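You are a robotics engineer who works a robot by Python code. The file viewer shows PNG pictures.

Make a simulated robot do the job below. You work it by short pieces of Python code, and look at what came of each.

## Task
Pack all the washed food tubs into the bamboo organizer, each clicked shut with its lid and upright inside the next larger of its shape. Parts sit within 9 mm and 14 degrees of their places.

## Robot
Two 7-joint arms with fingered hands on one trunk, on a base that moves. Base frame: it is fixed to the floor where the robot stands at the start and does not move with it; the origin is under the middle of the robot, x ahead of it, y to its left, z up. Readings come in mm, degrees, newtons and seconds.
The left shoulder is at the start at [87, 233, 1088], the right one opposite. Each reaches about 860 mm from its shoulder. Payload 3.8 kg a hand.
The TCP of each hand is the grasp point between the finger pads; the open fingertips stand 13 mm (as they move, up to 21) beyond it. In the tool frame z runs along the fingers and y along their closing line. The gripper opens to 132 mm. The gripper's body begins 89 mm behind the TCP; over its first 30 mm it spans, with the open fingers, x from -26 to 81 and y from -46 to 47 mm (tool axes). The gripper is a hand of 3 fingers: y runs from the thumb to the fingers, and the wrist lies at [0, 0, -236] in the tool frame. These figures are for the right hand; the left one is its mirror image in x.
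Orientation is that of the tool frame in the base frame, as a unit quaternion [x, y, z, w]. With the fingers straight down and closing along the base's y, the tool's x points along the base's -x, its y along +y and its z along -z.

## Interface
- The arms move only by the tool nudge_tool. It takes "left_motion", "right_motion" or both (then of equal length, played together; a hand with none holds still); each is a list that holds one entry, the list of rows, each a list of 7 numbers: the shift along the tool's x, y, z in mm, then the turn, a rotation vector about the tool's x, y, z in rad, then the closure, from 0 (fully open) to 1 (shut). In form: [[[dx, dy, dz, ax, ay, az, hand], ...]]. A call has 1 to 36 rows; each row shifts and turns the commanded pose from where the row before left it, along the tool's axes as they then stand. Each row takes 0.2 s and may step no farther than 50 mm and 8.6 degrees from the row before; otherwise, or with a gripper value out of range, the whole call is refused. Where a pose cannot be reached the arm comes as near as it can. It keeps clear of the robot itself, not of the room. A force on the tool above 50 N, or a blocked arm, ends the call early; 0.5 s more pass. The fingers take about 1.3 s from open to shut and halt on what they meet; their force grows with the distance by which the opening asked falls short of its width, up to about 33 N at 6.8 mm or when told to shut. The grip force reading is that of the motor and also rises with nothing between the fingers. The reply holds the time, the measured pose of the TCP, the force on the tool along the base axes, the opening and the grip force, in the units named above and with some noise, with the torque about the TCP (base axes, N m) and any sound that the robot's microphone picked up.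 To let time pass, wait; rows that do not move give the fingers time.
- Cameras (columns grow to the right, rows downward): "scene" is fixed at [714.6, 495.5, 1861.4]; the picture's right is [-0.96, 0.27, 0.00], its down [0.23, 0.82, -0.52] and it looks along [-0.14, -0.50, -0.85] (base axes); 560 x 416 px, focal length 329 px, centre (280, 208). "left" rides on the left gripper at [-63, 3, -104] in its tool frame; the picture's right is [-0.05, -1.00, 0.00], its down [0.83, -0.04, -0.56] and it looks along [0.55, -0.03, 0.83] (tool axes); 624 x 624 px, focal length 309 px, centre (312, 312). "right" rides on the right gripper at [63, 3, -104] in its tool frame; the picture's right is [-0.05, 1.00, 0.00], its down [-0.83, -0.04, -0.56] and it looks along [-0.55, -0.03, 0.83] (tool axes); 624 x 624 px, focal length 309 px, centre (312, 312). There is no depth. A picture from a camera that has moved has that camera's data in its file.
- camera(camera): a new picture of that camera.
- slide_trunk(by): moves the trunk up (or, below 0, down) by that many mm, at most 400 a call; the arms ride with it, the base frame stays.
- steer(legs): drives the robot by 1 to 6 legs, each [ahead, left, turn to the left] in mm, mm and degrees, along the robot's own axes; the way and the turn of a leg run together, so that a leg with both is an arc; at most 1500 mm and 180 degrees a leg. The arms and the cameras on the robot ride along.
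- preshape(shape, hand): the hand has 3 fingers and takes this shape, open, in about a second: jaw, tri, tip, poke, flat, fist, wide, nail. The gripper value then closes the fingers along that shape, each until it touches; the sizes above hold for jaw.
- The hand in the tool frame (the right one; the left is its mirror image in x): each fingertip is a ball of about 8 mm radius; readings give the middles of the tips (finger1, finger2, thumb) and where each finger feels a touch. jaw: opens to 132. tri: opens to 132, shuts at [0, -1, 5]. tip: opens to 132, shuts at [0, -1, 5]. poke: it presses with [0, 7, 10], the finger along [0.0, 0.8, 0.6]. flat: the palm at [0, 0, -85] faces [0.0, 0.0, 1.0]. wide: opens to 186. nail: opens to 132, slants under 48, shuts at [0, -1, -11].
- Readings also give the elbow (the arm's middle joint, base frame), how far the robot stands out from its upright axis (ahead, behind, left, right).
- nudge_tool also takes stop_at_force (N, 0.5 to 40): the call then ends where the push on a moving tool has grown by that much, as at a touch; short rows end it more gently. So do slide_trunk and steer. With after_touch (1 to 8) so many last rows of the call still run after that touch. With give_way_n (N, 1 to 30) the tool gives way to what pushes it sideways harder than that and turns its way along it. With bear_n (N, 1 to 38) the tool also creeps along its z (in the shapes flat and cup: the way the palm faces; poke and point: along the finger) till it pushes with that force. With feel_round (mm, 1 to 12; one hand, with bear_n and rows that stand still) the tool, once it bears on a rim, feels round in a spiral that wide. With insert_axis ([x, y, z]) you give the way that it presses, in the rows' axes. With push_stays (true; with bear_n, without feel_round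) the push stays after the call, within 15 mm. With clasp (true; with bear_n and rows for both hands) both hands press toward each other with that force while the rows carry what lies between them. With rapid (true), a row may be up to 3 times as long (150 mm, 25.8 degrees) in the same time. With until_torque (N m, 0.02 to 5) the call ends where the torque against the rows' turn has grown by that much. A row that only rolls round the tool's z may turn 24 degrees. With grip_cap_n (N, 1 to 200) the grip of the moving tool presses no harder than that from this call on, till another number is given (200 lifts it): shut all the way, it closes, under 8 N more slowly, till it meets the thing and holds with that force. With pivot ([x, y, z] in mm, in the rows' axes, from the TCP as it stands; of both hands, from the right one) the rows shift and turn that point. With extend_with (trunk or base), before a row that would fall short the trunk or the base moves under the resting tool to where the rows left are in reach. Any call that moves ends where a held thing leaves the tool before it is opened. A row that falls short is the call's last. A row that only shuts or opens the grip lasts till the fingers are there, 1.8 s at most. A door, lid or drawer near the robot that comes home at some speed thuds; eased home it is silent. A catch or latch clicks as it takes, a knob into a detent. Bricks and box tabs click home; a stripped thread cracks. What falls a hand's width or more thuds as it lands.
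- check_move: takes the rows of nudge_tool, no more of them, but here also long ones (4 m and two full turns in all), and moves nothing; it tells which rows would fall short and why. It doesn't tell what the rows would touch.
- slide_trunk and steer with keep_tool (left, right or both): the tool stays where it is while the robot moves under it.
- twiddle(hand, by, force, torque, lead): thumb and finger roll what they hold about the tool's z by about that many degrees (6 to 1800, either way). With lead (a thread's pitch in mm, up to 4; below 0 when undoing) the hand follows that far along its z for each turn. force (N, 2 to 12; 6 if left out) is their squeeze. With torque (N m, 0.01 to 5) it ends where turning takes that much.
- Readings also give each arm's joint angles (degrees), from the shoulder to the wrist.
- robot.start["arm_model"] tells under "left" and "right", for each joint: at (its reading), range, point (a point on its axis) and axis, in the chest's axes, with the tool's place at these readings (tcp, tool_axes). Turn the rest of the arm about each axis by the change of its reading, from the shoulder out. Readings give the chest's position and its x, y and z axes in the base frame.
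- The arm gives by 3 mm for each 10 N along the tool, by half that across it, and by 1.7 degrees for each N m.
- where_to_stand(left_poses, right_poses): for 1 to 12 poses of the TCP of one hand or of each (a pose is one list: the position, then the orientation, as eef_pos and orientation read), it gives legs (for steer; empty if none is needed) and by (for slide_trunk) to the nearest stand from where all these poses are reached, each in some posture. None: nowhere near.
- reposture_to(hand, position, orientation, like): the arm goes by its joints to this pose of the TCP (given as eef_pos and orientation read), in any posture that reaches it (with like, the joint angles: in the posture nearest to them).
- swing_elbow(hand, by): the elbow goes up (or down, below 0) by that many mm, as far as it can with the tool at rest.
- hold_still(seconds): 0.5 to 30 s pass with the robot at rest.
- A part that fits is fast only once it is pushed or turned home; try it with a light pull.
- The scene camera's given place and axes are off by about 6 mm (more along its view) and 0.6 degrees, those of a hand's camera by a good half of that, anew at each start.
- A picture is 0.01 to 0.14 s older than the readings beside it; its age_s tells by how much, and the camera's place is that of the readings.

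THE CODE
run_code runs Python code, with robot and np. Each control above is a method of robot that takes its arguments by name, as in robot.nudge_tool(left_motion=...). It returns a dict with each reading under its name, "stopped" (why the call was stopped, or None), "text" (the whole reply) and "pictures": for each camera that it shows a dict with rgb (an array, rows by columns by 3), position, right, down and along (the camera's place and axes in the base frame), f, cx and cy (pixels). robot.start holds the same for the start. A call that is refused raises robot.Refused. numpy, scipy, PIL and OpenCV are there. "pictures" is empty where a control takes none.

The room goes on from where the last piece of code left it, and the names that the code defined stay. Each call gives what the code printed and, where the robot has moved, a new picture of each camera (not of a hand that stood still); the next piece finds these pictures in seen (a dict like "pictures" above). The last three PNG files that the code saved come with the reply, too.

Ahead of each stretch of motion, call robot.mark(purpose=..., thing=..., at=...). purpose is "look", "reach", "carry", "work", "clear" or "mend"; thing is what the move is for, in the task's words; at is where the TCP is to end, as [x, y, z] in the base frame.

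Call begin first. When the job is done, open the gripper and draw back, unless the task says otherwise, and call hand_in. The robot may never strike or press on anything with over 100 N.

Request:
begin()

```text
The code runs in /workdir/runs/start0.
clock: 0.0
left_eef_pos: [512.4, 70.3, 1073.2]
left_orientation: [0.0, 1.0, 0.0, 0.0]
left_contact_force: [0.1, 0.6, -0.4]
left_torque: [-0.02, 0.02, 0.0]
left_finger_gap: 131.8
left_grip_force: 0.1
left_shape: jaw
left_fingertips: [[-11.2, 74.1, 4.8], [12.4, 74.0, 4.7], [0.0, -75.1, 4.2]]
left_joint angles: [134.9, 50.8, -72.1, 82.6, -68.6, 105.6, -24.2]
left_elbow: [368.2, 320.1, 1217.7]
right_eef_pos: [284.1, -238.7, 1080.1]
right_orientation: [0.0, 1.0, -0.001, 0.0]
right_contact_force: [0.3, 0.3, -0.3]
right_torque: [-0.01, 0.02, 0.01]
right_finger_gap: 131.8
right_grip_force: 0.0
right_shape: jaw
right_fingertips: [[12.8, 73.8, 4.7], [-11.9, 73.5, 4.9], [0.2, -75.1, 3.7]]
right_joint angles: [37.4, 132.1, 29.6, 126.9, -35.1, 91.4, 146.0]
right_elbow: [104.8, -476.7, 1285.1]
trunk travel left (down, up): [-375.0, 107.0]
robot x, y, heading: [-2.2, -1.0, -0.0]
stands out: [599.0, 280.0, 387.0, 551.0]
chest position: [41.2, -0.6, 1073.6]
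chest axes: [[0.8929, 0.0, -0.4503], [0.0, 1.0, 0.0], [0.4503, 0.0, 0.8929]]
at 0 s; pictures: scene, right, left
```

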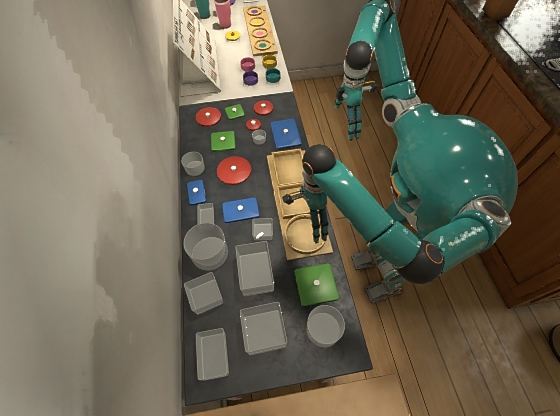

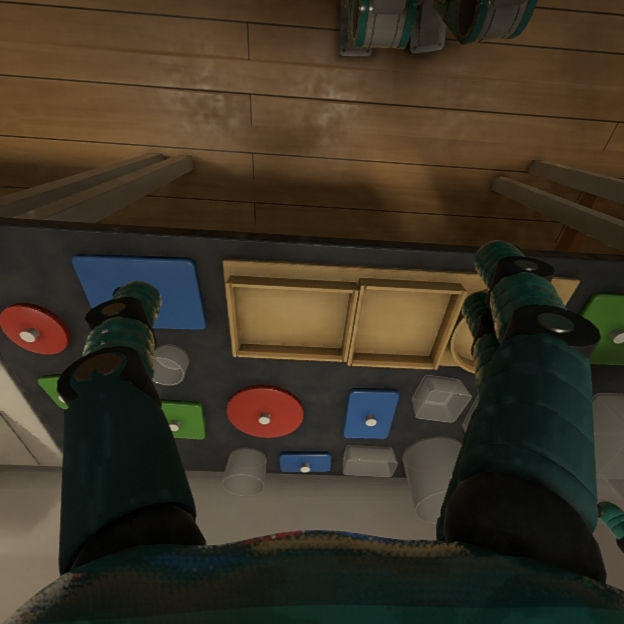

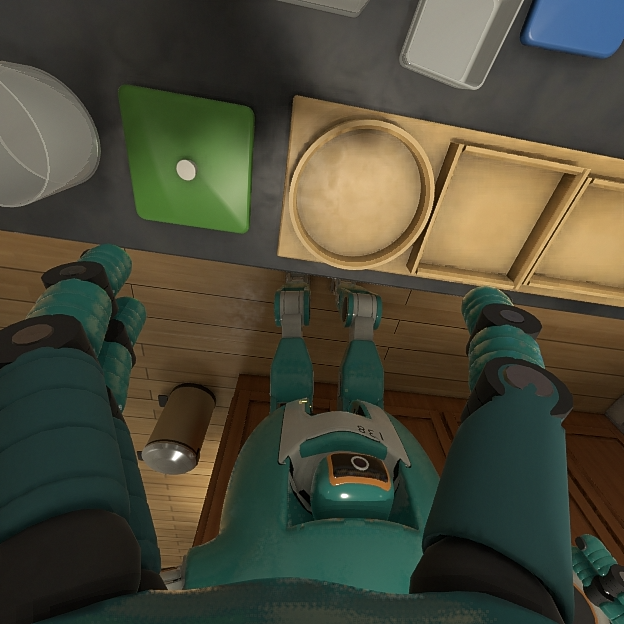

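```python
from PIL import Image
import numpy as np, cv2
S=robot.start
print(S.keys())
for k,v in S['pictures'].items():
    print(k,{a:(b if a!='rgb' else b.shape) for a,b in v.items()})
print(S['arm_model'])
im=Image.fromarray(S['pictures']['scene']['rgb'])
im.crop((160,80,390,416)).resize((230*4,336*4),Image.LANCZOS).save('s.png')
Image.fromarray(S['pictures']['right']['rgb']).resize((1248,1248),Image.LANCZOS).save('r.png')
Image.fromarray(S['pictures']['left']['rgb']).resize((1248,1248),Image.LANCZOS).save('l.png')
```

```text
dict_keys(['stopped', 'text', 'clock', 'left_eef_pos', 'left_orientation', 'left_contact_force', 'left_torque', 'left_finger_gap', 'left_grip_force', 'left_shape', 'left_fingertips', 'left_joint angles', 'left_elbow', 'right_eef_pos', 'right_orientation', 'right_contact_force', 'right_torque', 'right_finger_gap', 'right_grip_force', 'right_shape', 'right_fingertips', 'right_joint angles', 'right_elbow', 'trunk travel left (down, up)', 'robot x, y, heading', 'stands out', 'chest position', 'chest axes', 'pictures', 'arm_model'])
scene {'position': array([ 714.6,  495.5, 1861.4]), 'right': array([-0.9622,  0.2722,  0.    ]), 'down': array([ 0.2324,  0.8215, -0.5207]), 'along': array([-0.1417, -0.501 , -0.8538]), 'f': 329.4, 'cx': 280.0, 'cy': 208.0, 'age_s': 0.049, 'rgb': (416, 560, 3)}
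right {'position': array([ 223.1, -235.7, 1183.5]), 'right': array([0.0523, 0.9986, 0.0016]), 'down': array([ 0.8306, -0.0443,  0.5551]), 'along': array([ 0.5544, -0.0277, -0.8318]), 'f': 309.3, 'cx': 312.0, 'cy': 312.0, 'age_s': 0.032, 'rgb': (624, 624, 3)}
left {'position': array([ 574.2,   75.1, 1175.1]), 'right': array([ 0.052 , -0.9986,  0.001 ]), 'down': array([-0.8289, -0.0426,  0.5578]), 'along': array([-0.5569, -0.0298, -0.8301]), 'f': 309.3, 'cx': 312.0, 'cy': 312.0, 'age_s': 0.048, 'rgb': (624, 624, 3)}
{'left': {'at': [134.89, 50.79, -72.11, 82.64, -68.63, 105.6, -24.17], 'range': [[-66.0, 170.0], [-23.0, 147.0], [-147.0, 147.0], [2.0, 144.0], [-164.0, 164.0], [-115.0, 115.0], [-172.0, 172.0]], 'point': [[20.0, 173.9, 0.0], [34.5, 232.6, 33.2], [91.5, 267.0, 103.4], [229.3, 319.5, 276.7], [268.0, 249.8, 336.6], [314.7, 72.1, 421.4], [339.4, 72.0, 372.3]], 'axis': [[0.0, -0.9553, -0.2955], [-0.7057, -0.2094, 0.6769], [-0.5901, -0.355, -0.7251], [0.792, -0.0807, -0.6051], [-0.2306, 0.8782, -0.419], [0.815, 0.4096, 0.4099], [-0.45, 0.0016, 0.893]], 'slides': [False, False, False, False, False, False, False], 'tcp': [421.0, 71.7, 210.4], 'tool_axes': [[-0.893, -0.0002, -0.45], [0.0006, 1.0, -0.0015], [0.45, -0.0016, -0.893]]}, 'right': {'at': [37.45, 132.1, 29.58, 126.91, -35.06, 91.36, 146.03], 'range': [[-66.0, 170.0], [-23.0, 147.0], [-147.0, 147.0], [2.0, 144.0], [-164.0, 164.0], [-115.0, 115.0], [-172.0, 172.0]], 'point': [[20.0, -173.9, 0.0], [32.4, -241.7, 4.0], [7.6, -315.9, 60.8], [-37.8, -475.6, 216.6], [10.1, -406.6, 270.4], [108.9, -238.9, 325.8], [133.7, -238.9, 276.7]], 'axis': [[0.0, -0.9553, 0.2955], [-0.7939, -0.1797, -0.5809], [-0.2561, -0.7676, 0.5875], [-0.8715, 0.4463, 0.2033], [0.4883, 0.8288, 0.2734], [-0.7401, 0.5592, -0.3736], [0.4508, 0.0002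, -0.8926]], 'slides': [False, False, False, False, False, False, False], 'tcp': [215.4, -238.8, 114.8], 'tool_axes': [[-0.8926, 0.0006, -0.4508], [0.0005, 1.0, 0.0005], [0.4508, 0.0002, -0.8926]]}}
at 0 s; pictures: s.png, r.png, l.png
```

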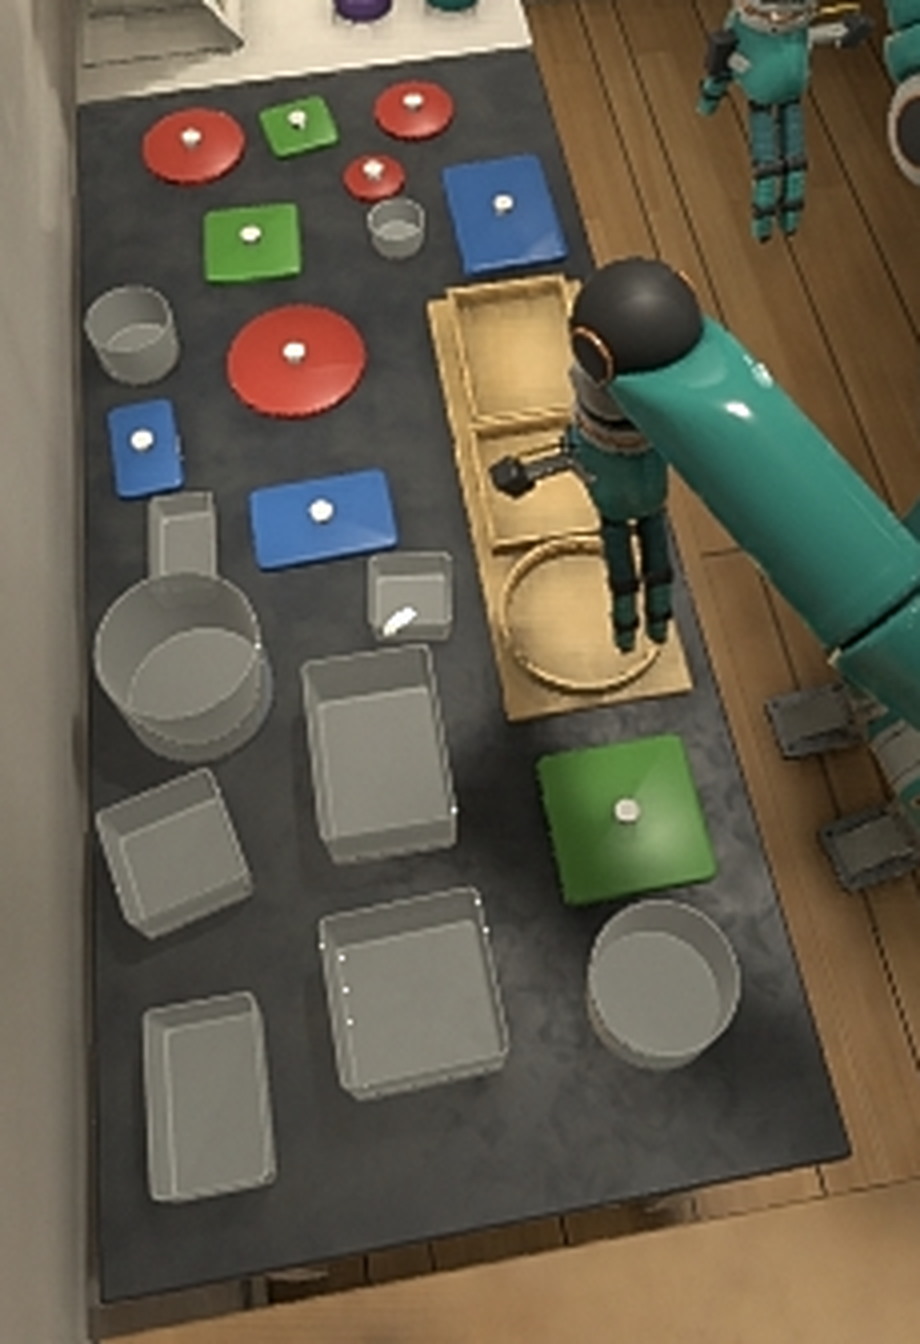

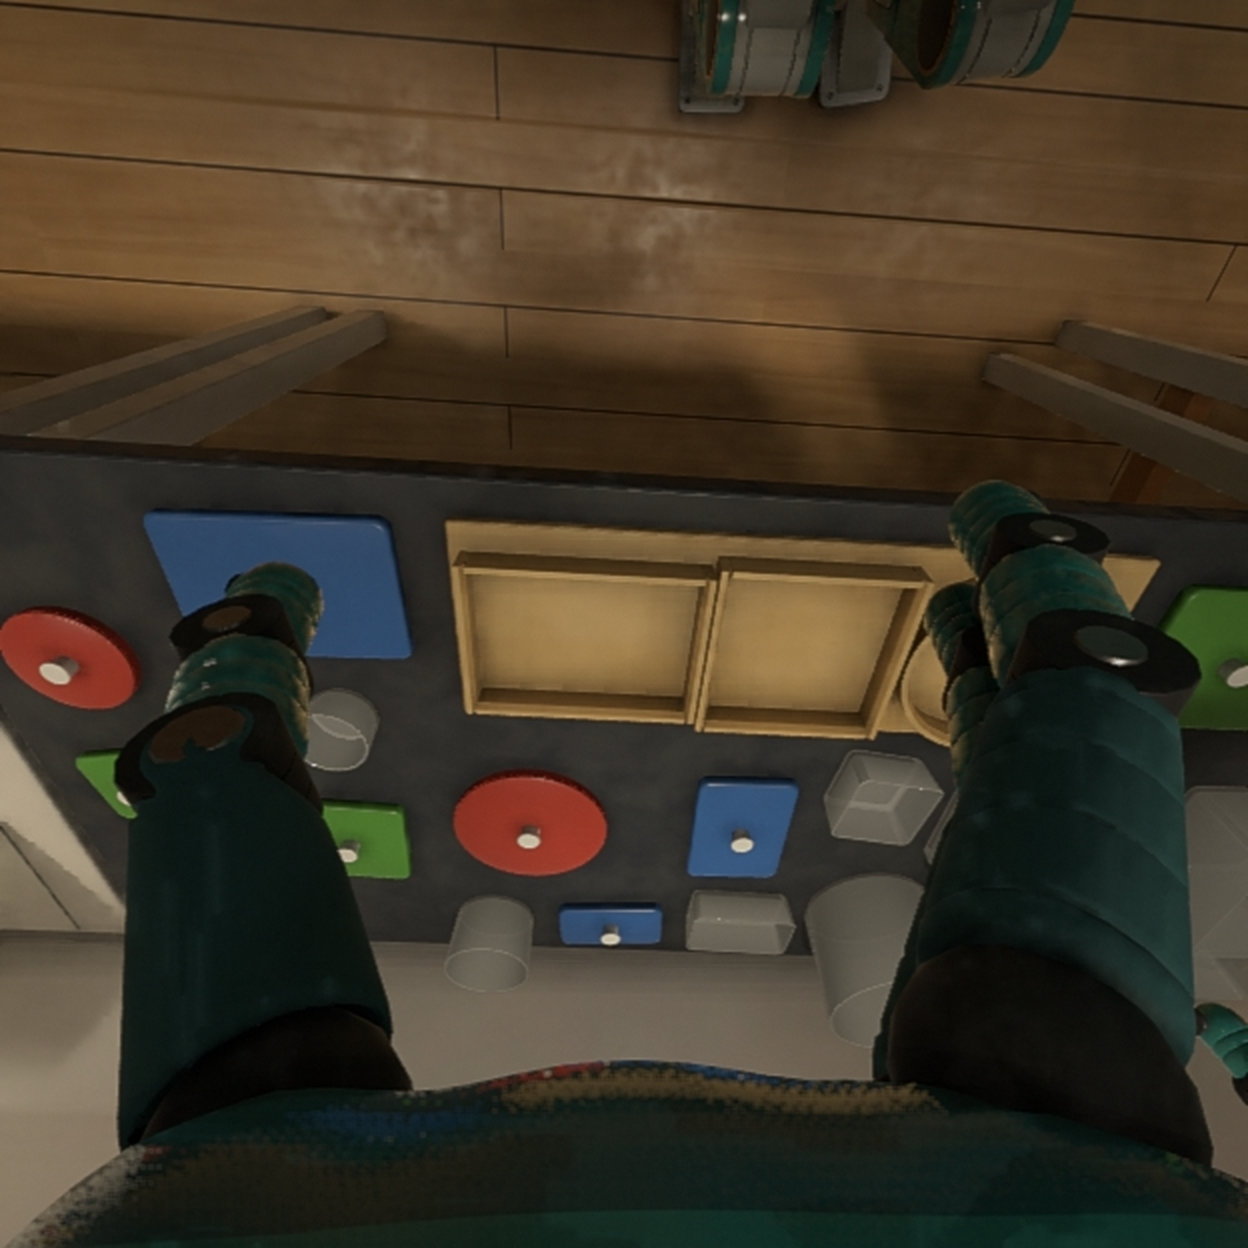

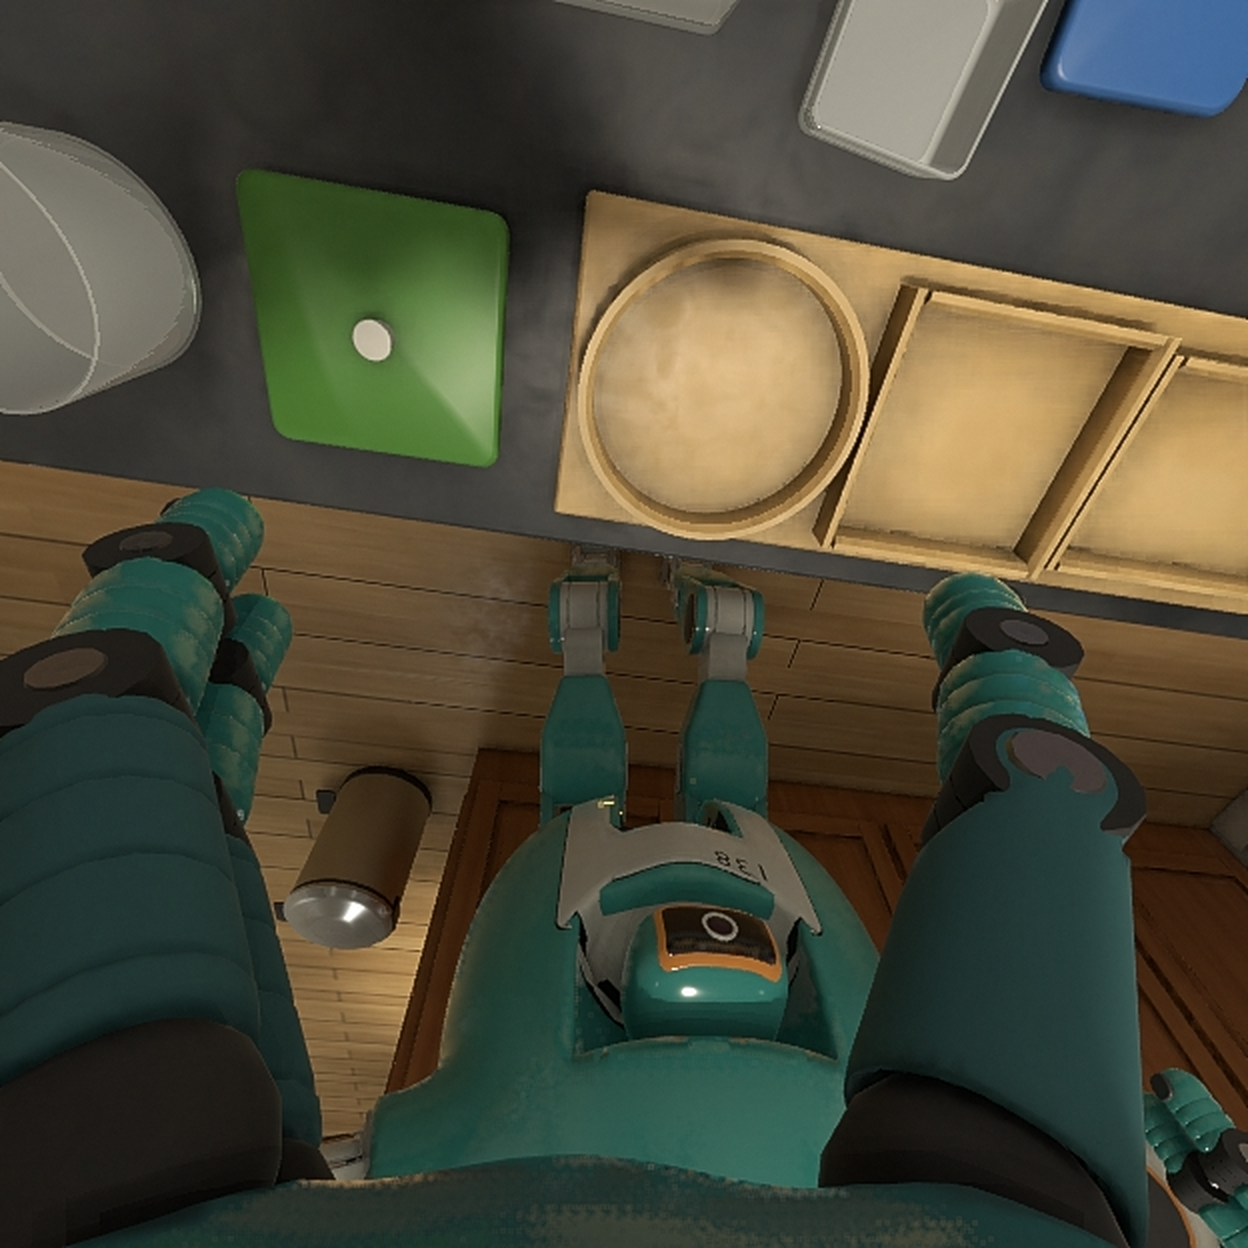

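```python
from scipy.spatial.transform import Rotation as Rot
from scipy.optimize import least_squares
np.set_printoptions(precision=1,suppress=True,linewidth=150)
def ray(c,u,v):
    d=c['along']+c['right']*(u-c['cx'])/c['f']+c['down']*(v-c['cy'])/c['f']
    return np.array(c['position'],float),d/np.linalg.norm(d)
def bp(c,u,v,z):
    o,d=ray(c,u,v); return o+d*(z-o[2])/d[2]
def proj(c,P):
    P=np.asarray(P,float)-c['position']
    z=P@c['along']
    return np.stack([c['cx']+c['f']*(P@c['right'])/z,c['cy']+c['f']*(P@c['down'])/z],-1)
def tri(obs):
    A=np.zeros((3,3));b=np.zeros(3)
    for c,u,v in obs:
        o,d=ray(c,u,v);M=np.eye(3)-np.outer(d,d);A+=M;b+=M@o
    p=np.linalg.solve(A,b)
    return p,[np.round(proj(c,p)-[u,v],1) for c,u,v in obs]
def avgpic(name,n=6):
    ps=[robot.camera(camera=name)['pictures'][name] for i in range(n)]
    c=dict(ps[0]); c['rgb']=np.mean([p['rgb'].astype(float) for p in ps],0).round().astype(np.uint8)
    for k in ['position','right','down','along']: c[k]=np.mean([p[k] for p in ps],0)
    return c
cs=avgpic('scene',10);cr=avgpic('right');cl=avgpic('left')
C0={'s':cs,'r':cr,'l':cl}
def s4(x,y): return (cs,160+x/4,80+y/4)
def r2(x,y): return (cr,x/2,y/2)
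def l2(x,y): return (cl,x/2,y/2)
print('redL knob',tri([s4(294,351),r2(528,839)]))
print('blueM knob',tri([s4(321,510),r2(742,843)]))
print('blueS knob',tri([s4(142,439),r2(610,938)]))
print('redS knob',tri([s4(413,100),r2(55,672)]))
print('greenL knob',tri([s4(626,810),l2(372,340)]))
print('org corner far left',tri([s4(509,718),l2(591,191)]))
print('org corner near left',tri([s4(691,689),l2(556,510),r2(1160,560)]))
print('org corner near left',tri([l2(556,510),r2(1160,560)]))
print('sq wall',tri([l2(1032,577),r2(722,560)]))
def crop(c,x0,y0,x1,y1,k,fn,gain=1.0):
    a=np.clip(c['rgb'].astype(float)*gain,0,255).astype(np.uint8)
    Image.fromarray(a).crop((x0,y0,x1,y1)).resize(((x1-x0)*k,(y1-y0)*k),Image.BICUBIC).save(fn)
crop(cs,170,90,330,240,8,'a.png',1.3)
crop(cs,170,200,360,390,7,'b.png',1.3)
print(robot.camera(camera='scene')['clock'])
```

```text
redL knob (array([ 671.2, -339.1,  837.1]), [array([-0.5, -0.9]), array([ 1.9, -1.7])])
blueM knob (array([ 685.7, -152.2,  837.2]), [array([-0.9, -1. ]), array([ 2. , -2.1])])
blueS knob (array([ 831.2, -277. ,  836.2]), [array([-0.8, -1.3]), array([ 2. , -2.1])])
redS knob (array([ 470. , -645.8,  840.9]), [array([-0. , -0.2]), array([ 1. , -0.4])])
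greenL knob (array([511.5, 196.7, 842.6]), [array([-0.7,  0.2]), array([0.2, 2.4])])
org corner far left (array([577.6,  90.9, 831.4]), [array([-0.8, -0. ]), array([-1. ,  3.1])])
org corner near left (array([423.4, 105.6, 829.2]), [array([-1.5, -0.2]), array([ 1.7, -0.9]), array([ 5.7, -3.4])])
org corner near left (array([425.9, 104.3, 829.9]), [array([ 2.8, -2.5]), array([ 4.2, -1.4])])
sq wall (array([ 402.2, -183.7,  847.5]), [array([ 1.2, -0.5]), array([ 0.8, -0.8])])
Traceback (most recent call last):
  File "code2", line 44, in <module>
    print(robot.camera(camera='scene')['clock'])
          ~~~~~~~~~~~~~~~~~~~~~~~~~~~~^^^^^^^^^
KeyError: 'clock'
at 0 s; pictures: a.png, b.png
```

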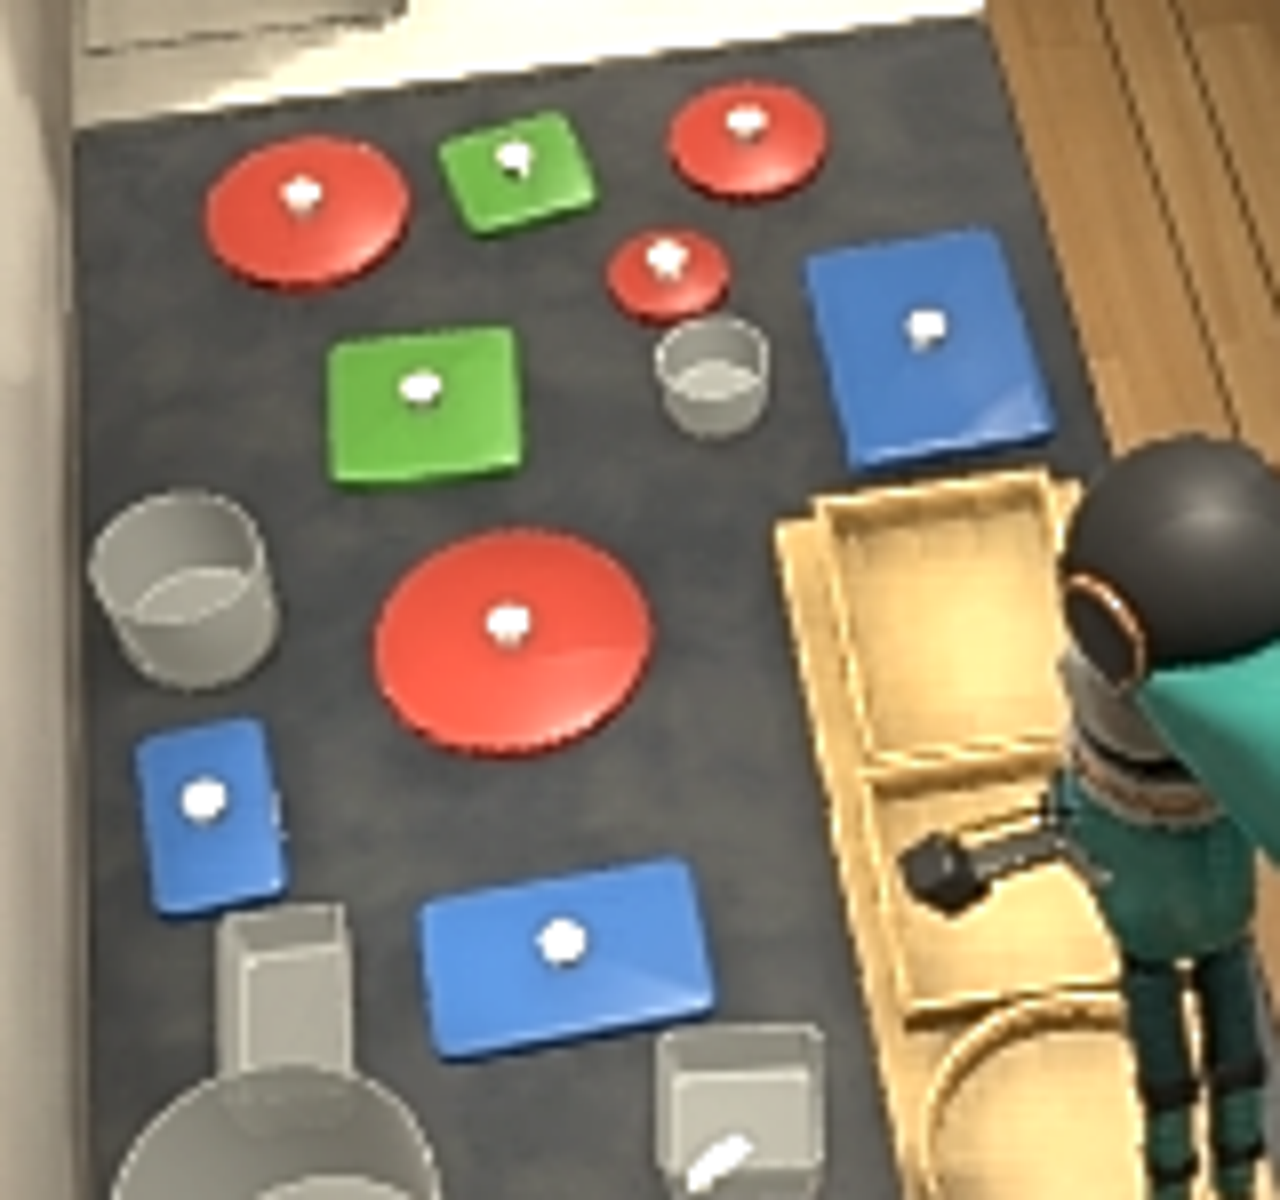

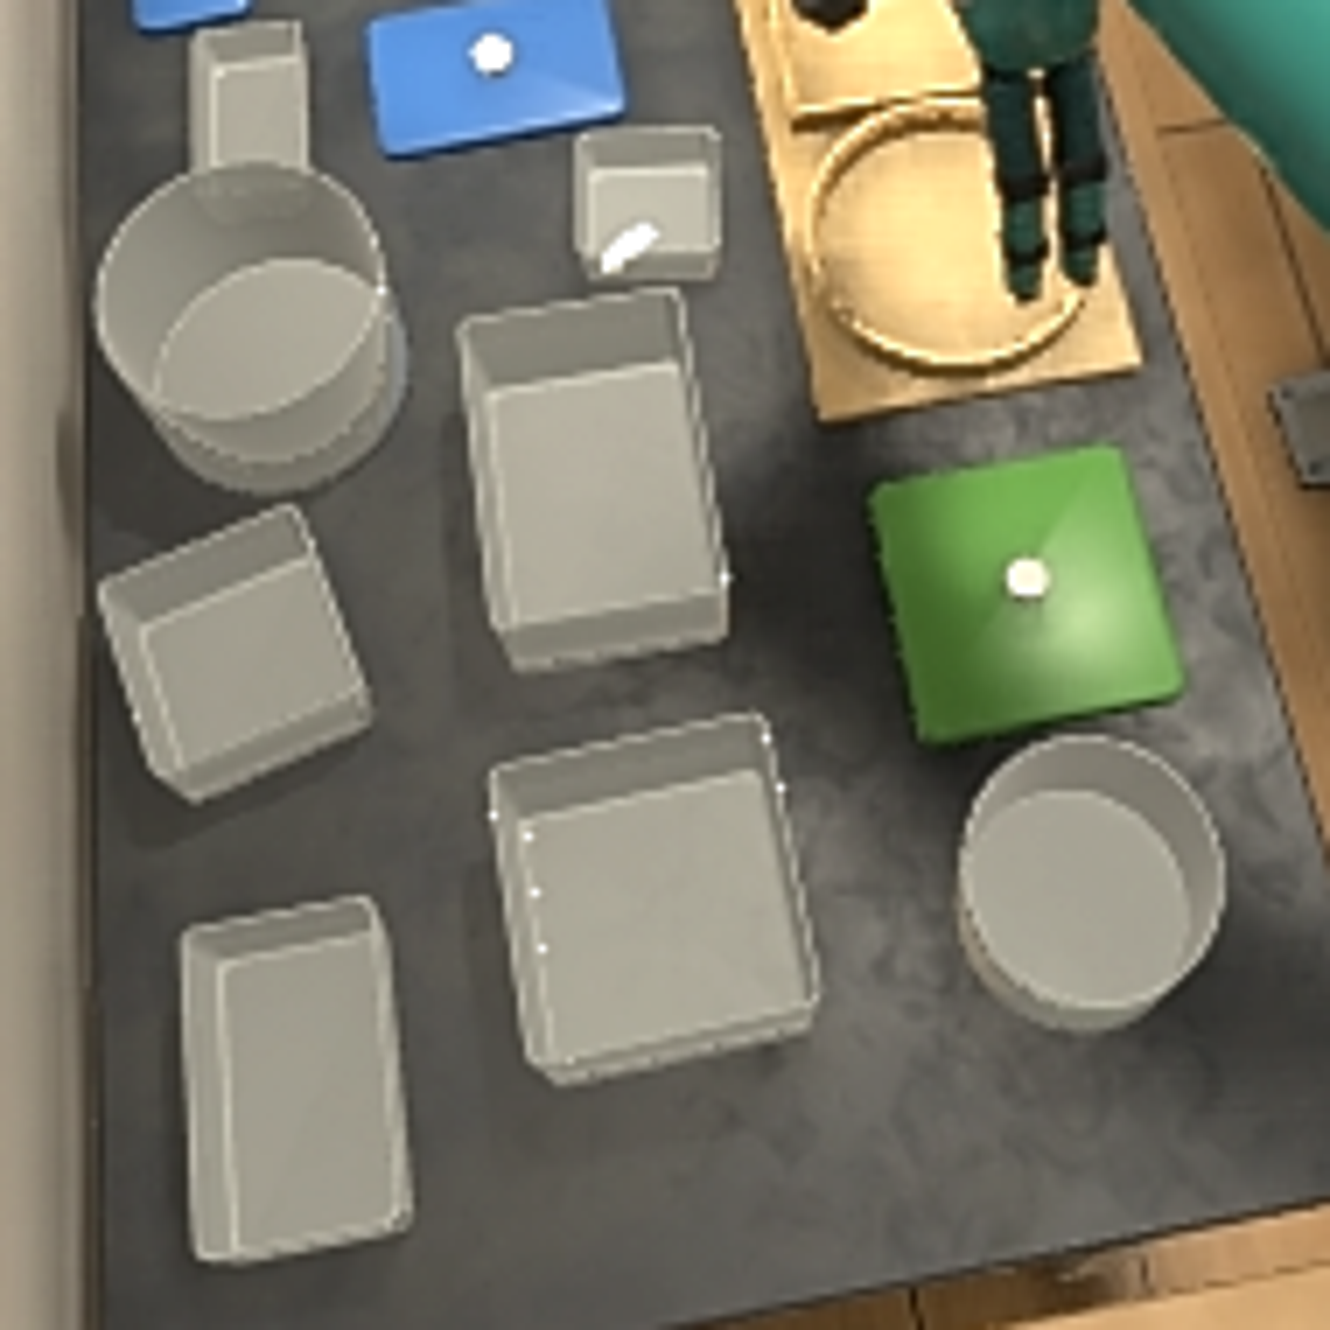

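```python
def Rz(a):
    a=np.radians(a);return np.array([[np.cos(a),-np.sin(a),0],[np.sin(a),np.cos(a),0],[0,0,1]])
def outline(x,y,z,yaw,a,b,r,n=160):
    # rounded rectangle half sizes a (local x), b (local y); returns pts, outward normals
    r=min(r,a,b)
    sa,sb=a-r,b-r
    P=[];N=[]
    if sa<1e-6 and sb<1e-6:
        t=np.linspace(0,2*np.pi,n,endpoint=False);N=np.c_[np.cos(t),np.sin(t)];P=r*N
    else:
        m=n//4;k=max(3,m//8);s=m-k
        for q,(sx,sy) in enumerate([(1,1),(-1,1),(-1,-1),(1,-1)]):
            t=(q+(np.arange(k)+.5)/k)*np.pi/2
            nn=np.c_[np.cos(t),np.sin(t)];c=np.array([sx*sa,sy*sb])
            P+=list(c+r*nn);N+=list(nn)
            n1=np.array([np.cos((q+1)*np.pi/2),np.sin((q+1)*np.pi/2)])
            sx2,sy2=[(-1,1),(-1,-1),(1,-1),(1,1)][q];c2=np.array([sx2*sa,sy2*sb])
            for u in (np.arange(s)+.5)/s: P.append(c+(c2-c)*u+r*n1);N.append(n1)
        P=np.array(P);N=np.array(N)
    R=Rz(yaw)
    return np.c_[P,np.zeros(len(P))]@R.T+[x,y,z],np.c_[N,np.zeros(len(P))]@R.T
def A8(x,y): return (170+x/8,90+y/8)
def B7(x,y): return (170+x/7,200+y/7)
ZT=818
def rectfit(pts,z,c=cs):
    P=np.array([bp(c,*p,z) for p in pts])[:,:2]
    ctr=P.mean(0);e1=(P[1]-P[0]+P[2]-P[3])/2;e2=(P[3]-P[0]+P[2]-P[1])/2
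    return ctr,np.linalg.norm(e1).round(1),np.linalg.norm(e2).round(1),np.degrees(np.arctan2(e1[1],e1[0])).round(1),np.degrees(np.arctan2(e2[1],e2[0])).round(1)
def circfit(pts,z,c=cs):
    P=np.array([bp(c,*p,z) for p in pts])[:,:2]
    s=np.linalg.lstsq(np.c_[2*P,np.ones(len(P))],(P**2).sum(1),rcond=None)[0]
    return s[:2],2*np.sqrt(s[2]+s[0]**2+s[1]**2).round(1)
print('table',[bp(cs,*p,ZT) for p in [A8(985,15),A8(75,130),(160+850/4,80+1157/4),(160+102/4,80+1300/4)]])
print('lids')
print('gS',rectfit([A8(560,110),A8(437,148),A8(478,235),A8(602,195)],ZT+7))
print('gM',rectfit([A8(517,324),A8(328,340),A8(331,485),A8(524,467)],ZT+7))
print('gL',rectfit([B7(1118,443),B7(868,485),B7(922,745),B7(1188,695)],ZT+7))
print('bS',rectfit([A8(262,714),A8(133,738),A8(158,917),A8(290,893)],ZT+7))
print('bM',rectfit([A8(688,853),A8(417,900),A8(440,1060),A8(718,1010)],ZT+7))
print('bL',rectfit([A8(996,226),A8(803,260),A8(853,468),A8(1056,430)],ZT+7))
print('rL',circfit([A8(375,650),A8(653,628),A8(520,528),A8(505,750)],ZT+7))
print('rM',circfit([A8(205,218),A8(410,203),A8(315,135),A8(300,285)],ZT+7))
print('rS',circfit([A8(668,145),A8(828,135),A8(750,80),A8(745,196)],ZT+7))
print('rX',circfit([A8(607,277),A8(730,270),A8(670,228),A8(667,319)],ZT+7))
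print('tubs')
for nm,pts in {'qL':[B7(762,710),B7(488,772),B7(533,1068),B7(822,1000)],'qM':[B7(297,503),B7(97,587),B7(160,780),B7(365,692)],'qS':[B7(720,126),B7(574,132),B7(576,255),B7(724,248)],
  'bL':[B7(680,285),B7(456,322),B7(495,632),B7(730,588)],'bM':[B7(375,895),B7(180,932),B7(195,1262),B7(402,1215)]}.items():
    for h in (40,60,80): print(nm,h,rectfit(pts,ZT+h))
for nm,pts in {'qL':[B7(762,768),B7(522,820),B7(560,1085),B7(812,1028)],'qM':[B7(315,552),B7(140,627),B7(195,803),B7(375,720)],'qS':[B7(712,162),B7(588,168),B7(592,283),B7(715,277)],
  'bL':[B7(682,358),B7(483,393),B7(518,673),B7(728,635)],'bM':[B7(388,930),B7(215,965),B7(235,1265),B7(415,1225)]}.items():
    print(nm,'bottom',rectfit(pts,ZT+1))
for nm,p,q in [('rL',[B7(97,300),B7(388,280),B7(262,163),B7(215,420)],[B7(155,400),B7(405,355),B7(305,260),B7(265,495)]),
  ('rM',[B7(960,870),B7(1225,872),B7(1090,735),B7(1095,1007)],[B7(958,900),B7(1193,915),B7(1070,790),B7(1085,1030)]),
  ('rS',[A8(90,568),A8(268,545),A8(188,490),A8(170,622)],[A8(128,640),A8(280,618),A8(215,568),A8(195,690)]),
  ('rX',[A8(657,360),A8(768,355),A8(712,315),A8(712,400)],[A8(662,402),A8(765,398),A8(715,362),A8(715,438)])]:
    print(nm,'bottom',circfit(q,ZT+1),[(h,circfit(p,ZT+h)) for h in (40,70,100,120)])
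```

```text
table [array([ 306.8, -718.4,  818. ]), array([ 835.7, -766.2,  818. ]), array([434. , 474.4, 818. ]), array([959.4, 416.9, 818. ])]
lids
gS (array([ 599.1, -656.2]), np.float64(73.9), np.float64(74.3), np.float64(9.1), np.float64(96.5))
gM (array([ 682.2, -499.2]), np.float64(100.2), np.float64(102.2), np.float64(-8.9), np.float64(80.8))
gL (array([508.2, 196. ]), np.float64(122.1), np.float64(123.1), np.float64(-5.6), np.float64(84.4))
bS (array([ 828.7, -269. ]), np.float64(61.7), np.float64(105.9), np.float64(-2.9), np.float64(88.5))
bM (array([ 682.8, -146.6]), np.float64(127.2), np.float64(86.9), np.float64(-4.0), np.float64(85.8))
bL (array([ 416. , -468.2]), np.float64(109.3), np.float64(152.4), np.float64(-2.0), np.float64(84.8))
rL (array([ 668.4, -334.3]), np.float64(138.2))
rM (array([ 718.1, -659.4]), np.float64(115.4))
rS (array([ 468.9, -648.2]), np.float64(92.8))
rX (array([ 536.9, -556.5]), np.float64(68.0))
tubs
qL 40 (array([706. , 282.9]), np.float64(119.8), np.float64(120.3), np.float64(-3.2), np.float64(86.3))
qL 60 (array([706.2, 287.1]), np.float64(117.4), np.float64(117.9), np.float64(-3.2), np.float64(86.3))
qL 80 (array([706.4, 291.3]), np.float64(115.0), np.float64(115.5), np.float64(-3.2), np.float64(86.3))
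qM 40 (array([859.5, 131.5]), np.float64(93.1), np.float64(94.2), np.float64(8.7), np.float64(98.9))
qM 60 (array([856.6, 138.8]), np.float64(91.2), np.float64(92.3), np.float64(8.7), np.float64(98.9))
qM 80 (array([853.7, 146. ]), np.float64(89.3), np.float64(90.4), np.float64(8.7), np.float64(98.9))
qS 40 (array([626.5, -35.6]), np.float64(72.4), np.float64(68.3), np.float64(-12.9), np.float64(77.0))
qS 60 (array([628.3, -25. ]), np.float64(70.9), np.float64(66.9), np.float64(-12.9), np.float64(77.0))
qS 80 (array([630. , -14.4]), np.float64(69.5), np.float64(65.6), np.float64(-12.9), np.float64(77.0))
bL 40 (array([686.1,  89.6]), np.float64(106.8), np.float64(152.1), np.float64(-5.2), np.float64(84.3))
bL 60 (array([686.7,  97.6]), np.float64(104.7), np.float64(149.1), np.float64(-5.2), np.float64(84.3))
bL 80 (array([687.3, 105.7]), np.float64(102.6), np.float64(146.1), np.float64(-5.2), np.float64(84.3))
bM 40 (array([864.4, 313.4]), np.float64(80.5), np.float64(122.4), np.float64(-4.7), np.float64(84.4))
bM 60 (array([861.4, 317.1]), np.float64(78.9), np.float64(119.9), np.float64(-4.7), np.float64(84.4))
bM 80 (array([858.4, 320.7]), np.float64(77.3), np.float64(117.5), np.float64(-4.7), np.float64(84.4))
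qL bottom (array([704.4, 291.6]), np.float64(107.7), np.float64(109.8), np.float64(-3.8), np.float64(85.5))
qM bottom (array([856.1, 137. ]), np.float64(84.7), np.float64(86.3), np.float64(9.5), np.float64(98.4))
qS bottom (array([626.1, -37.8]), np.float64(62.7), np.float64(65.5), np.float64(-12.7), np.float64(77.3))
bL bottom (array([686.2, 104.2]), np.float64(97.6), np.float64(139.6), np.float64(-5.2), np.float64(84.2))
bM bottom (array([861.5, 317.3]), np.float64(73.2), np.float64(115.6), np.float64(-4.5), np.float64(84.9))
rL bottom (array([821.2,  -6.3]), np.float64(123.0)) [(40, (array([827.1, -36.8]), np.float64(137.6))), (70, (array([823.7, -20.9]), np.float64(133.4))), (100, (array([820.3,  -5. ]), np.float64(129.4))), (120, (array([818.1,   5.6]), np.float64(126.6)))]
rM bottom (array([531.9, 334.2]), np.float64(100.2)) [(40, (array([526.5, 327.1]), np.float64(110.6))), (70, (array([532.1, 332.1]), np.float64(107.4))), (100, (array([537.7, 337.2]), np.float64(104.0))), (120, (array([541.5, 340.5]), np.float64(101.8)))]
rS bottom (array([ 816.3, -386.1]), np.float64(76.2)) [(40, (array([ 817.8, -401.7]), np.float64(84.8))), (70, (array([ 814.7, -374.9]), np.float64(82.4))), (100, (array([ 811.6, -348. ]), np.float64(79.8))), (120, (array([ 809.5, -330.2]), np.float64(78.2)))]
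rX bottom (array([ 534.5, -465.4]), np.float64(54.4)) [(40, (array([ 534.7, -458.2]), np.float64(58.4))), (70, (array([ 540. , -429.7]), np.float64(56.6))), (100, (array([ 545.4, -401.2]), np.float64(54.8))), (120, (array([ 549. , -382.2]), np.float64(53.8)))]
at 0 s; pictures: none, as the robot has not moved
```

```python
def quat(yaw):
    # fingers down; yaw 0: tool y along base +y
    return (Rot.from_euler('z',yaw,degrees=True)*Rot.from_quat([0,1,0,0])).as_quat().tolist()
def pose(x,y,z,yaw=0): return [x,y,z]+quat(yaw)
def wts(**k):
    r=robot.where_to_stand(**k); print(r['text'])
wts(right_poses=[pose(816,-386,870),pose(816,-386,950),pose(537,-556,835),pose(535,-465,870)])
wts(right_poses=[pose(816,-386,870),pose(816,-386,950),pose(469,-648,835)])
wts(left_poses=[pose(829,-269,835,180),pose(815,-150,870,180),pose(861,317,900,180)])
wts(left_poses=[pose(829,-269,835,0),pose(815,-150,870,0),pose(861,317,900,0)])
wts(right_poses=[pose(829,-269,835,0),pose(815,-150,870,0),pose(861,317,900,0)])
wts(right_poses=[pose(469,-648,835),pose(816,-386,890),pose(532,334,950)])
crop(cs,320,60,540,320,5,'a.png',1.5)
crop(cl,230,250,470,624,4,'b.png',1.5)
crop(cr,300,0,580,120,4,'c.png',2)
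```

```text
legs: [[225.0, -75.0, 0.0], [0.0, 0.0, 15.0]]
by: 0.0
legs: [[225.0, -75.0, 0.0], [0.0, 0.0, 15.0]]
by: 0.0
legs: [[225.0, 0.0, 0.0], [0.0, 0.0, -60.0]]
by: 0.0
legs: [[225.0, 0.0, 0.0], [0.0, 0.0, -60.0]]
by: 0.0
legs: [[225.0, 75.0, 0.0], [0.0, 0.0, 60.0]]
by: 0.0
legs: [[300.0, 75.0, 0.0], [0.0, 0.0, 15.0]]
by: 100.0
at 0 s; pictures: scene, a.png, b.png, c.png
```

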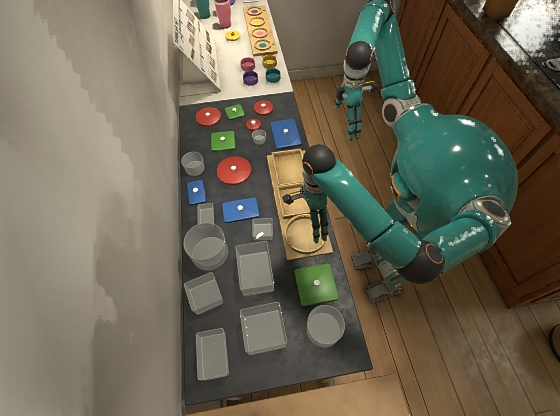

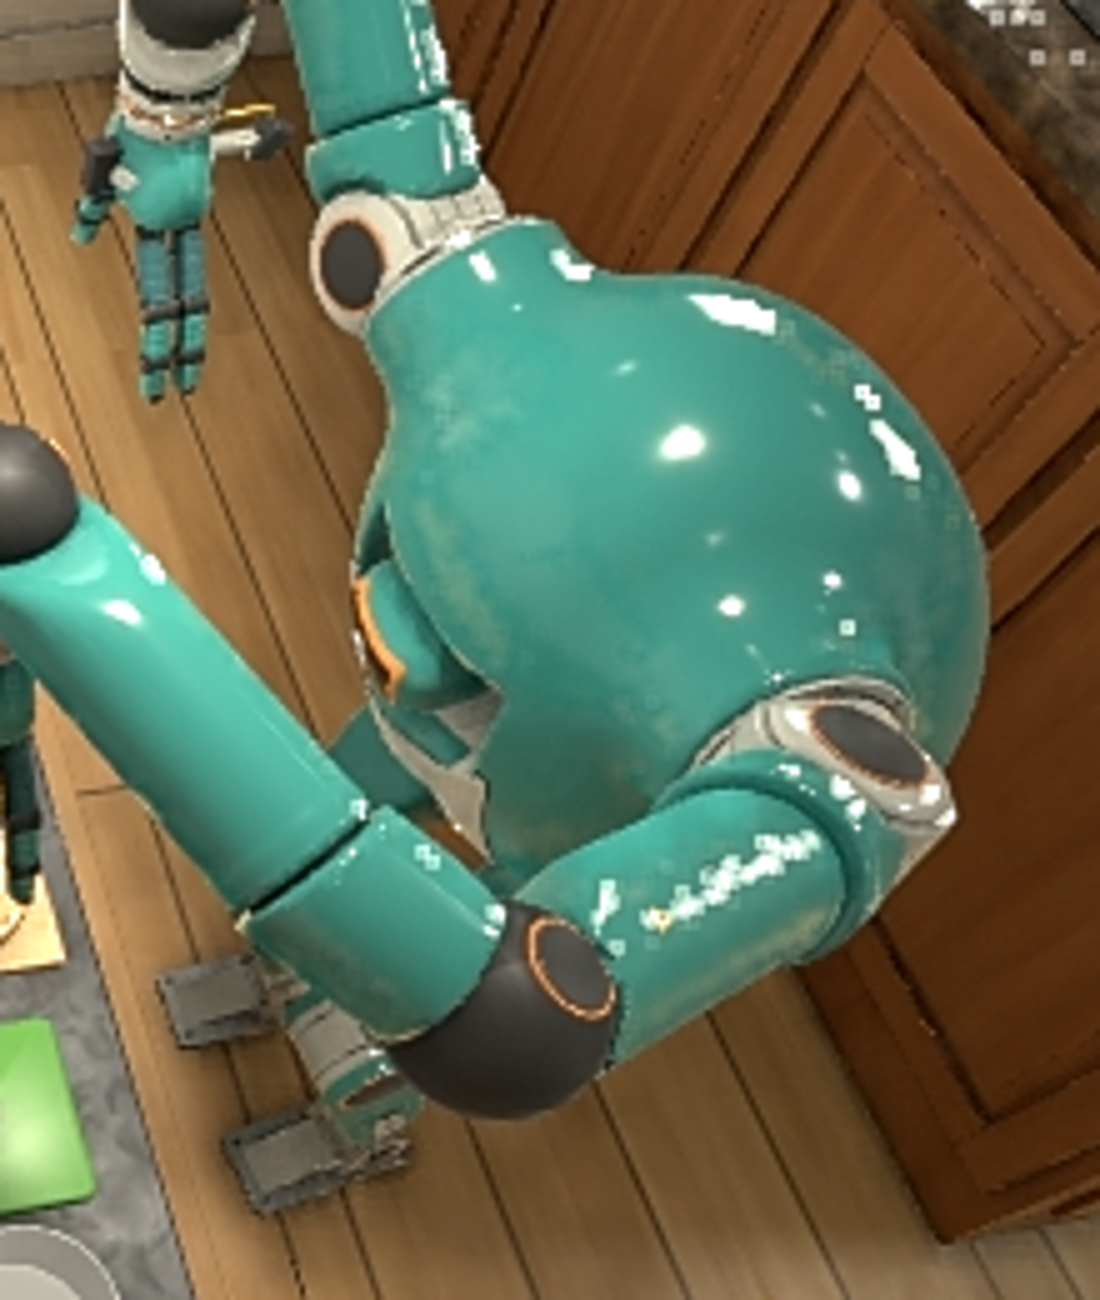

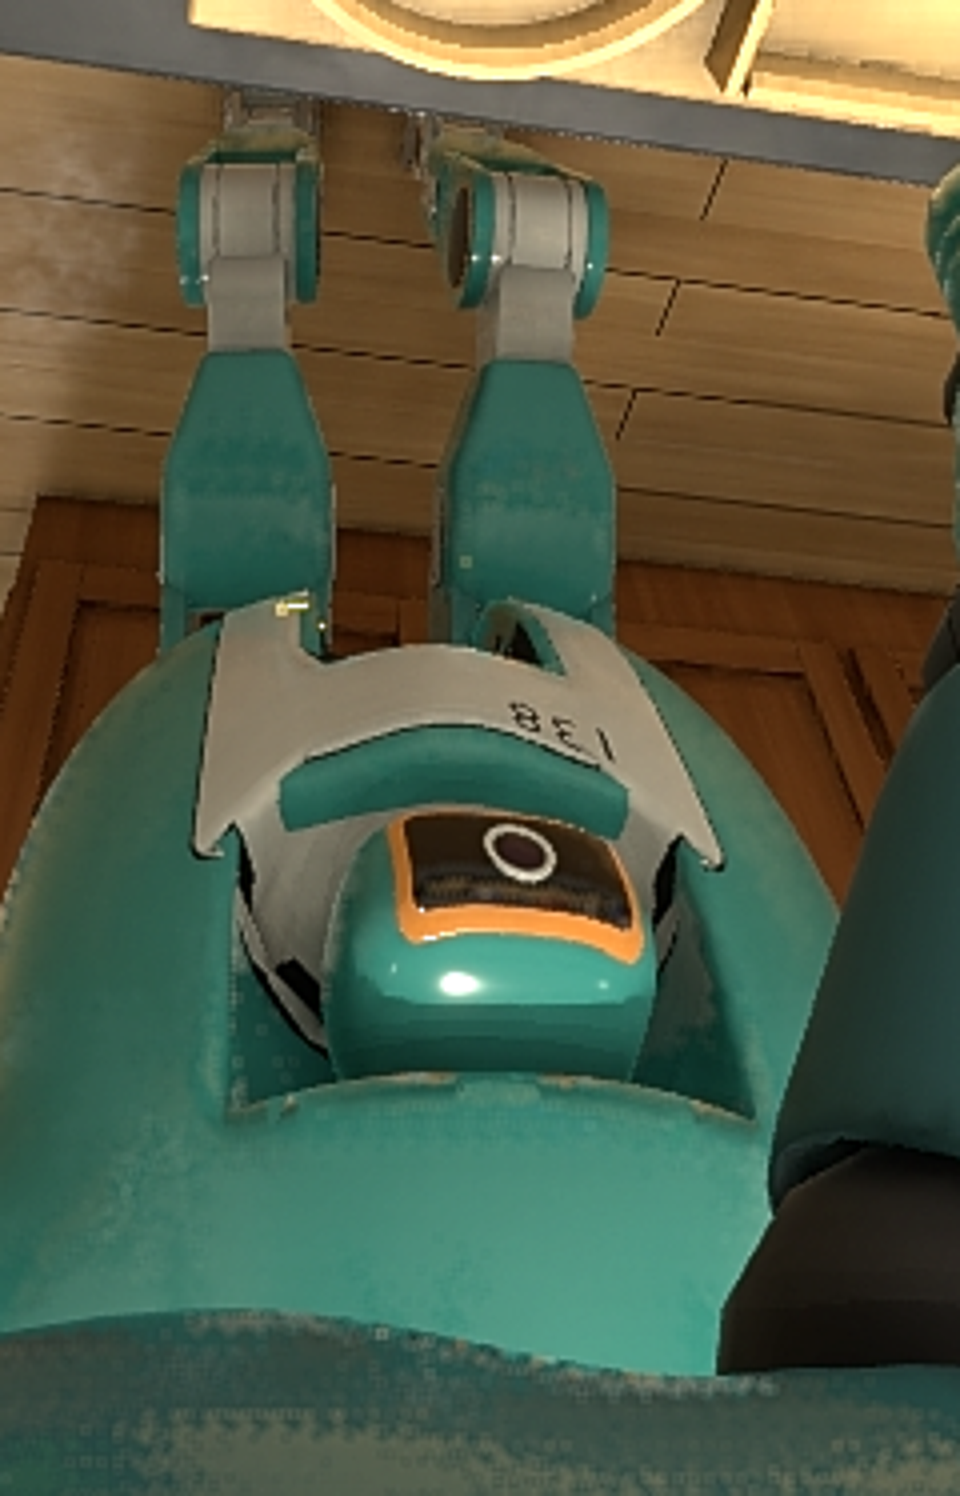

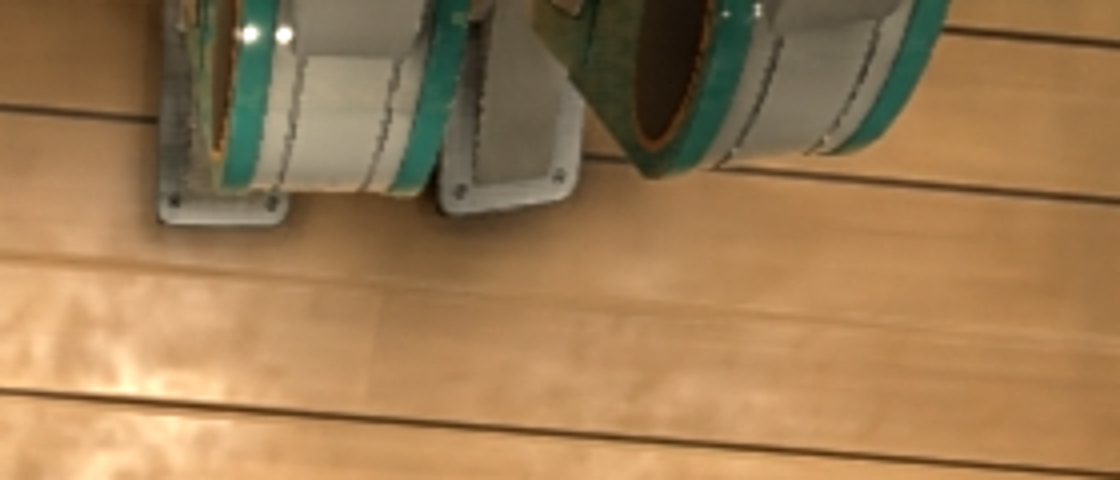

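```python
def a5(x,y): return (cs,320+x/5,60+y/5)
def b4(x,y): return (cl,230+x/4,250+y/4)
print(tri([a5(503,690),b4(195,852)]))
print(tri([a5(487,858),b4(305,595)]))
print(tri([a5(400,668),b4(412,940)]))
print(tri([a5(390,693),b4(392,822)]))
print(tri([a5(468,757),b4(285,828)]))
print(tri([a5(455,765),b4(282,780)]))
print('knee',tri([(cr,300+310/4,185/4),b4(540,180)]))
print('toe',bp(cr,300+225/4,222/4,15))
# table legs
for p in [(385,335),(325,312),(985,370),(1060,335)]: print('leg',bp(cr,p[0]/2,p[1]/2,0))
print('edge',bp(cr,0,440/2,818),bp(cr,1248/2,512/2,818),bp(cl,0,461/2,818),bp(cl,1248/2,635/2,818))
print('cab',bp(cs,320+945/5,60+1240/5,0),bp(cs,320+800/5,60+975/5,0))
AM=robot.start['arm_model']
def fk(hand,q,chp,chR):
    m=AM[hand];R=np.eye(3);t=np.zeros(3);pts=[]
    for i in range(7):
        ax=np.array(m['axis'][i]);p=np.array(m['point'][i])
        pts.append(R@p+t)
        Ri=Rot.from_rotvec(ax/np.linalg.norm(ax)*np.radians(q[i]-m['at'][i])).as_matrix()
        t=R@(p-Ri@p)+t;R=R@Ri
    tcp=R@np.array(m['tcp'])+t;Rt=R@np.array(m['tool_axes']).T
    return chp+chR@tcp,chR@Rt,[chp+chR@p for p in pts]
chp=np.array(S['chest position']);chR=np.array(S['chest axes']).T
for h in ['left','right']:
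    print(fk(h,S[h+'_joint angles'],chp,chR))
```

```text
(array([126.9,  78.3, 943.4]), [array([-2.3,  9.6]), array([14.5, 18.2])])
(array([ 26.2,  63.1, 703. ]), [array([ 0.3, -1.4]), array([-1.8, -1.9])])
(array([177.7,  27.7, 973.2]), [array([-0.,  0.]), array([ 0., -0.])])
(array([171.9,  28.2, 933.5]), [array([-0.1,  1.4]), array([2.6, 2.2])])
(array([123.9,  68.7, 904.1]), [array([ 0. , -0.3]), array([-0.5, -0.5])])
(array([128.1,  68.3, 888.9]), [array([-0.1,  0.6]), array([0.9, 0.8])])
knee (array([ 133.7, -102.7,  415.9]), [array([ 1.6, -1.8]), array([ 1. , -0.8])])
toe [108.3 -98.3  15. ]
leg [ 381.5 -661.5    0. ]
leg [ 340.3 -754.9    0. ]
leg [495.7 405.1   0. ]
leg [443.7 520.9   0. ]
edge [ 316.3 -609.7  818. ] [402.5 152.2 818. ] [431.5 436.1 818. ] [ 347.9 -377.3  818. ]
cab [-646.8  380.8    0. ] [-674.8   57.2    0. ]
(array([ 511.9,   71.1, 1072.1]), array([[-1., -0., -0.],
       [-0.,  1., -0.],
       [ 0., -0., -1.]]), [array([  59.1,  173.3, 1064.6]), array([  87. ,  232. , 1087.7]), array([ 169.4,  266.4, 1124.7]), array([ 370.5,  318.9, 1217.5]), array([ 432.1,  249.3, 1253.6]), array([ 512.1,   71.7, 1308.4]), array([ 512. ,   71.5, 1253.4])])
(array([ 285.3, -239.6, 1079. ]), array([[-1.,  0.,  0.],
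       [ 0.,  1., -0.],
       [-0., -0., -1.]]), [array([  59.1, -174.5, 1064.6]), array([  71.9, -242.3, 1062.6]), array([  75.4, -316.5, 1124.5]), array([ 105.1, -476.2, 1284. ]), array([ 172.1, -407.2, 1310.5]), array([ 285.3, -239.5, 1315.4]), array([ 285.3, -239.6, 1260.4])])
at 0 s; pictures: none, as the robot has not moved
```

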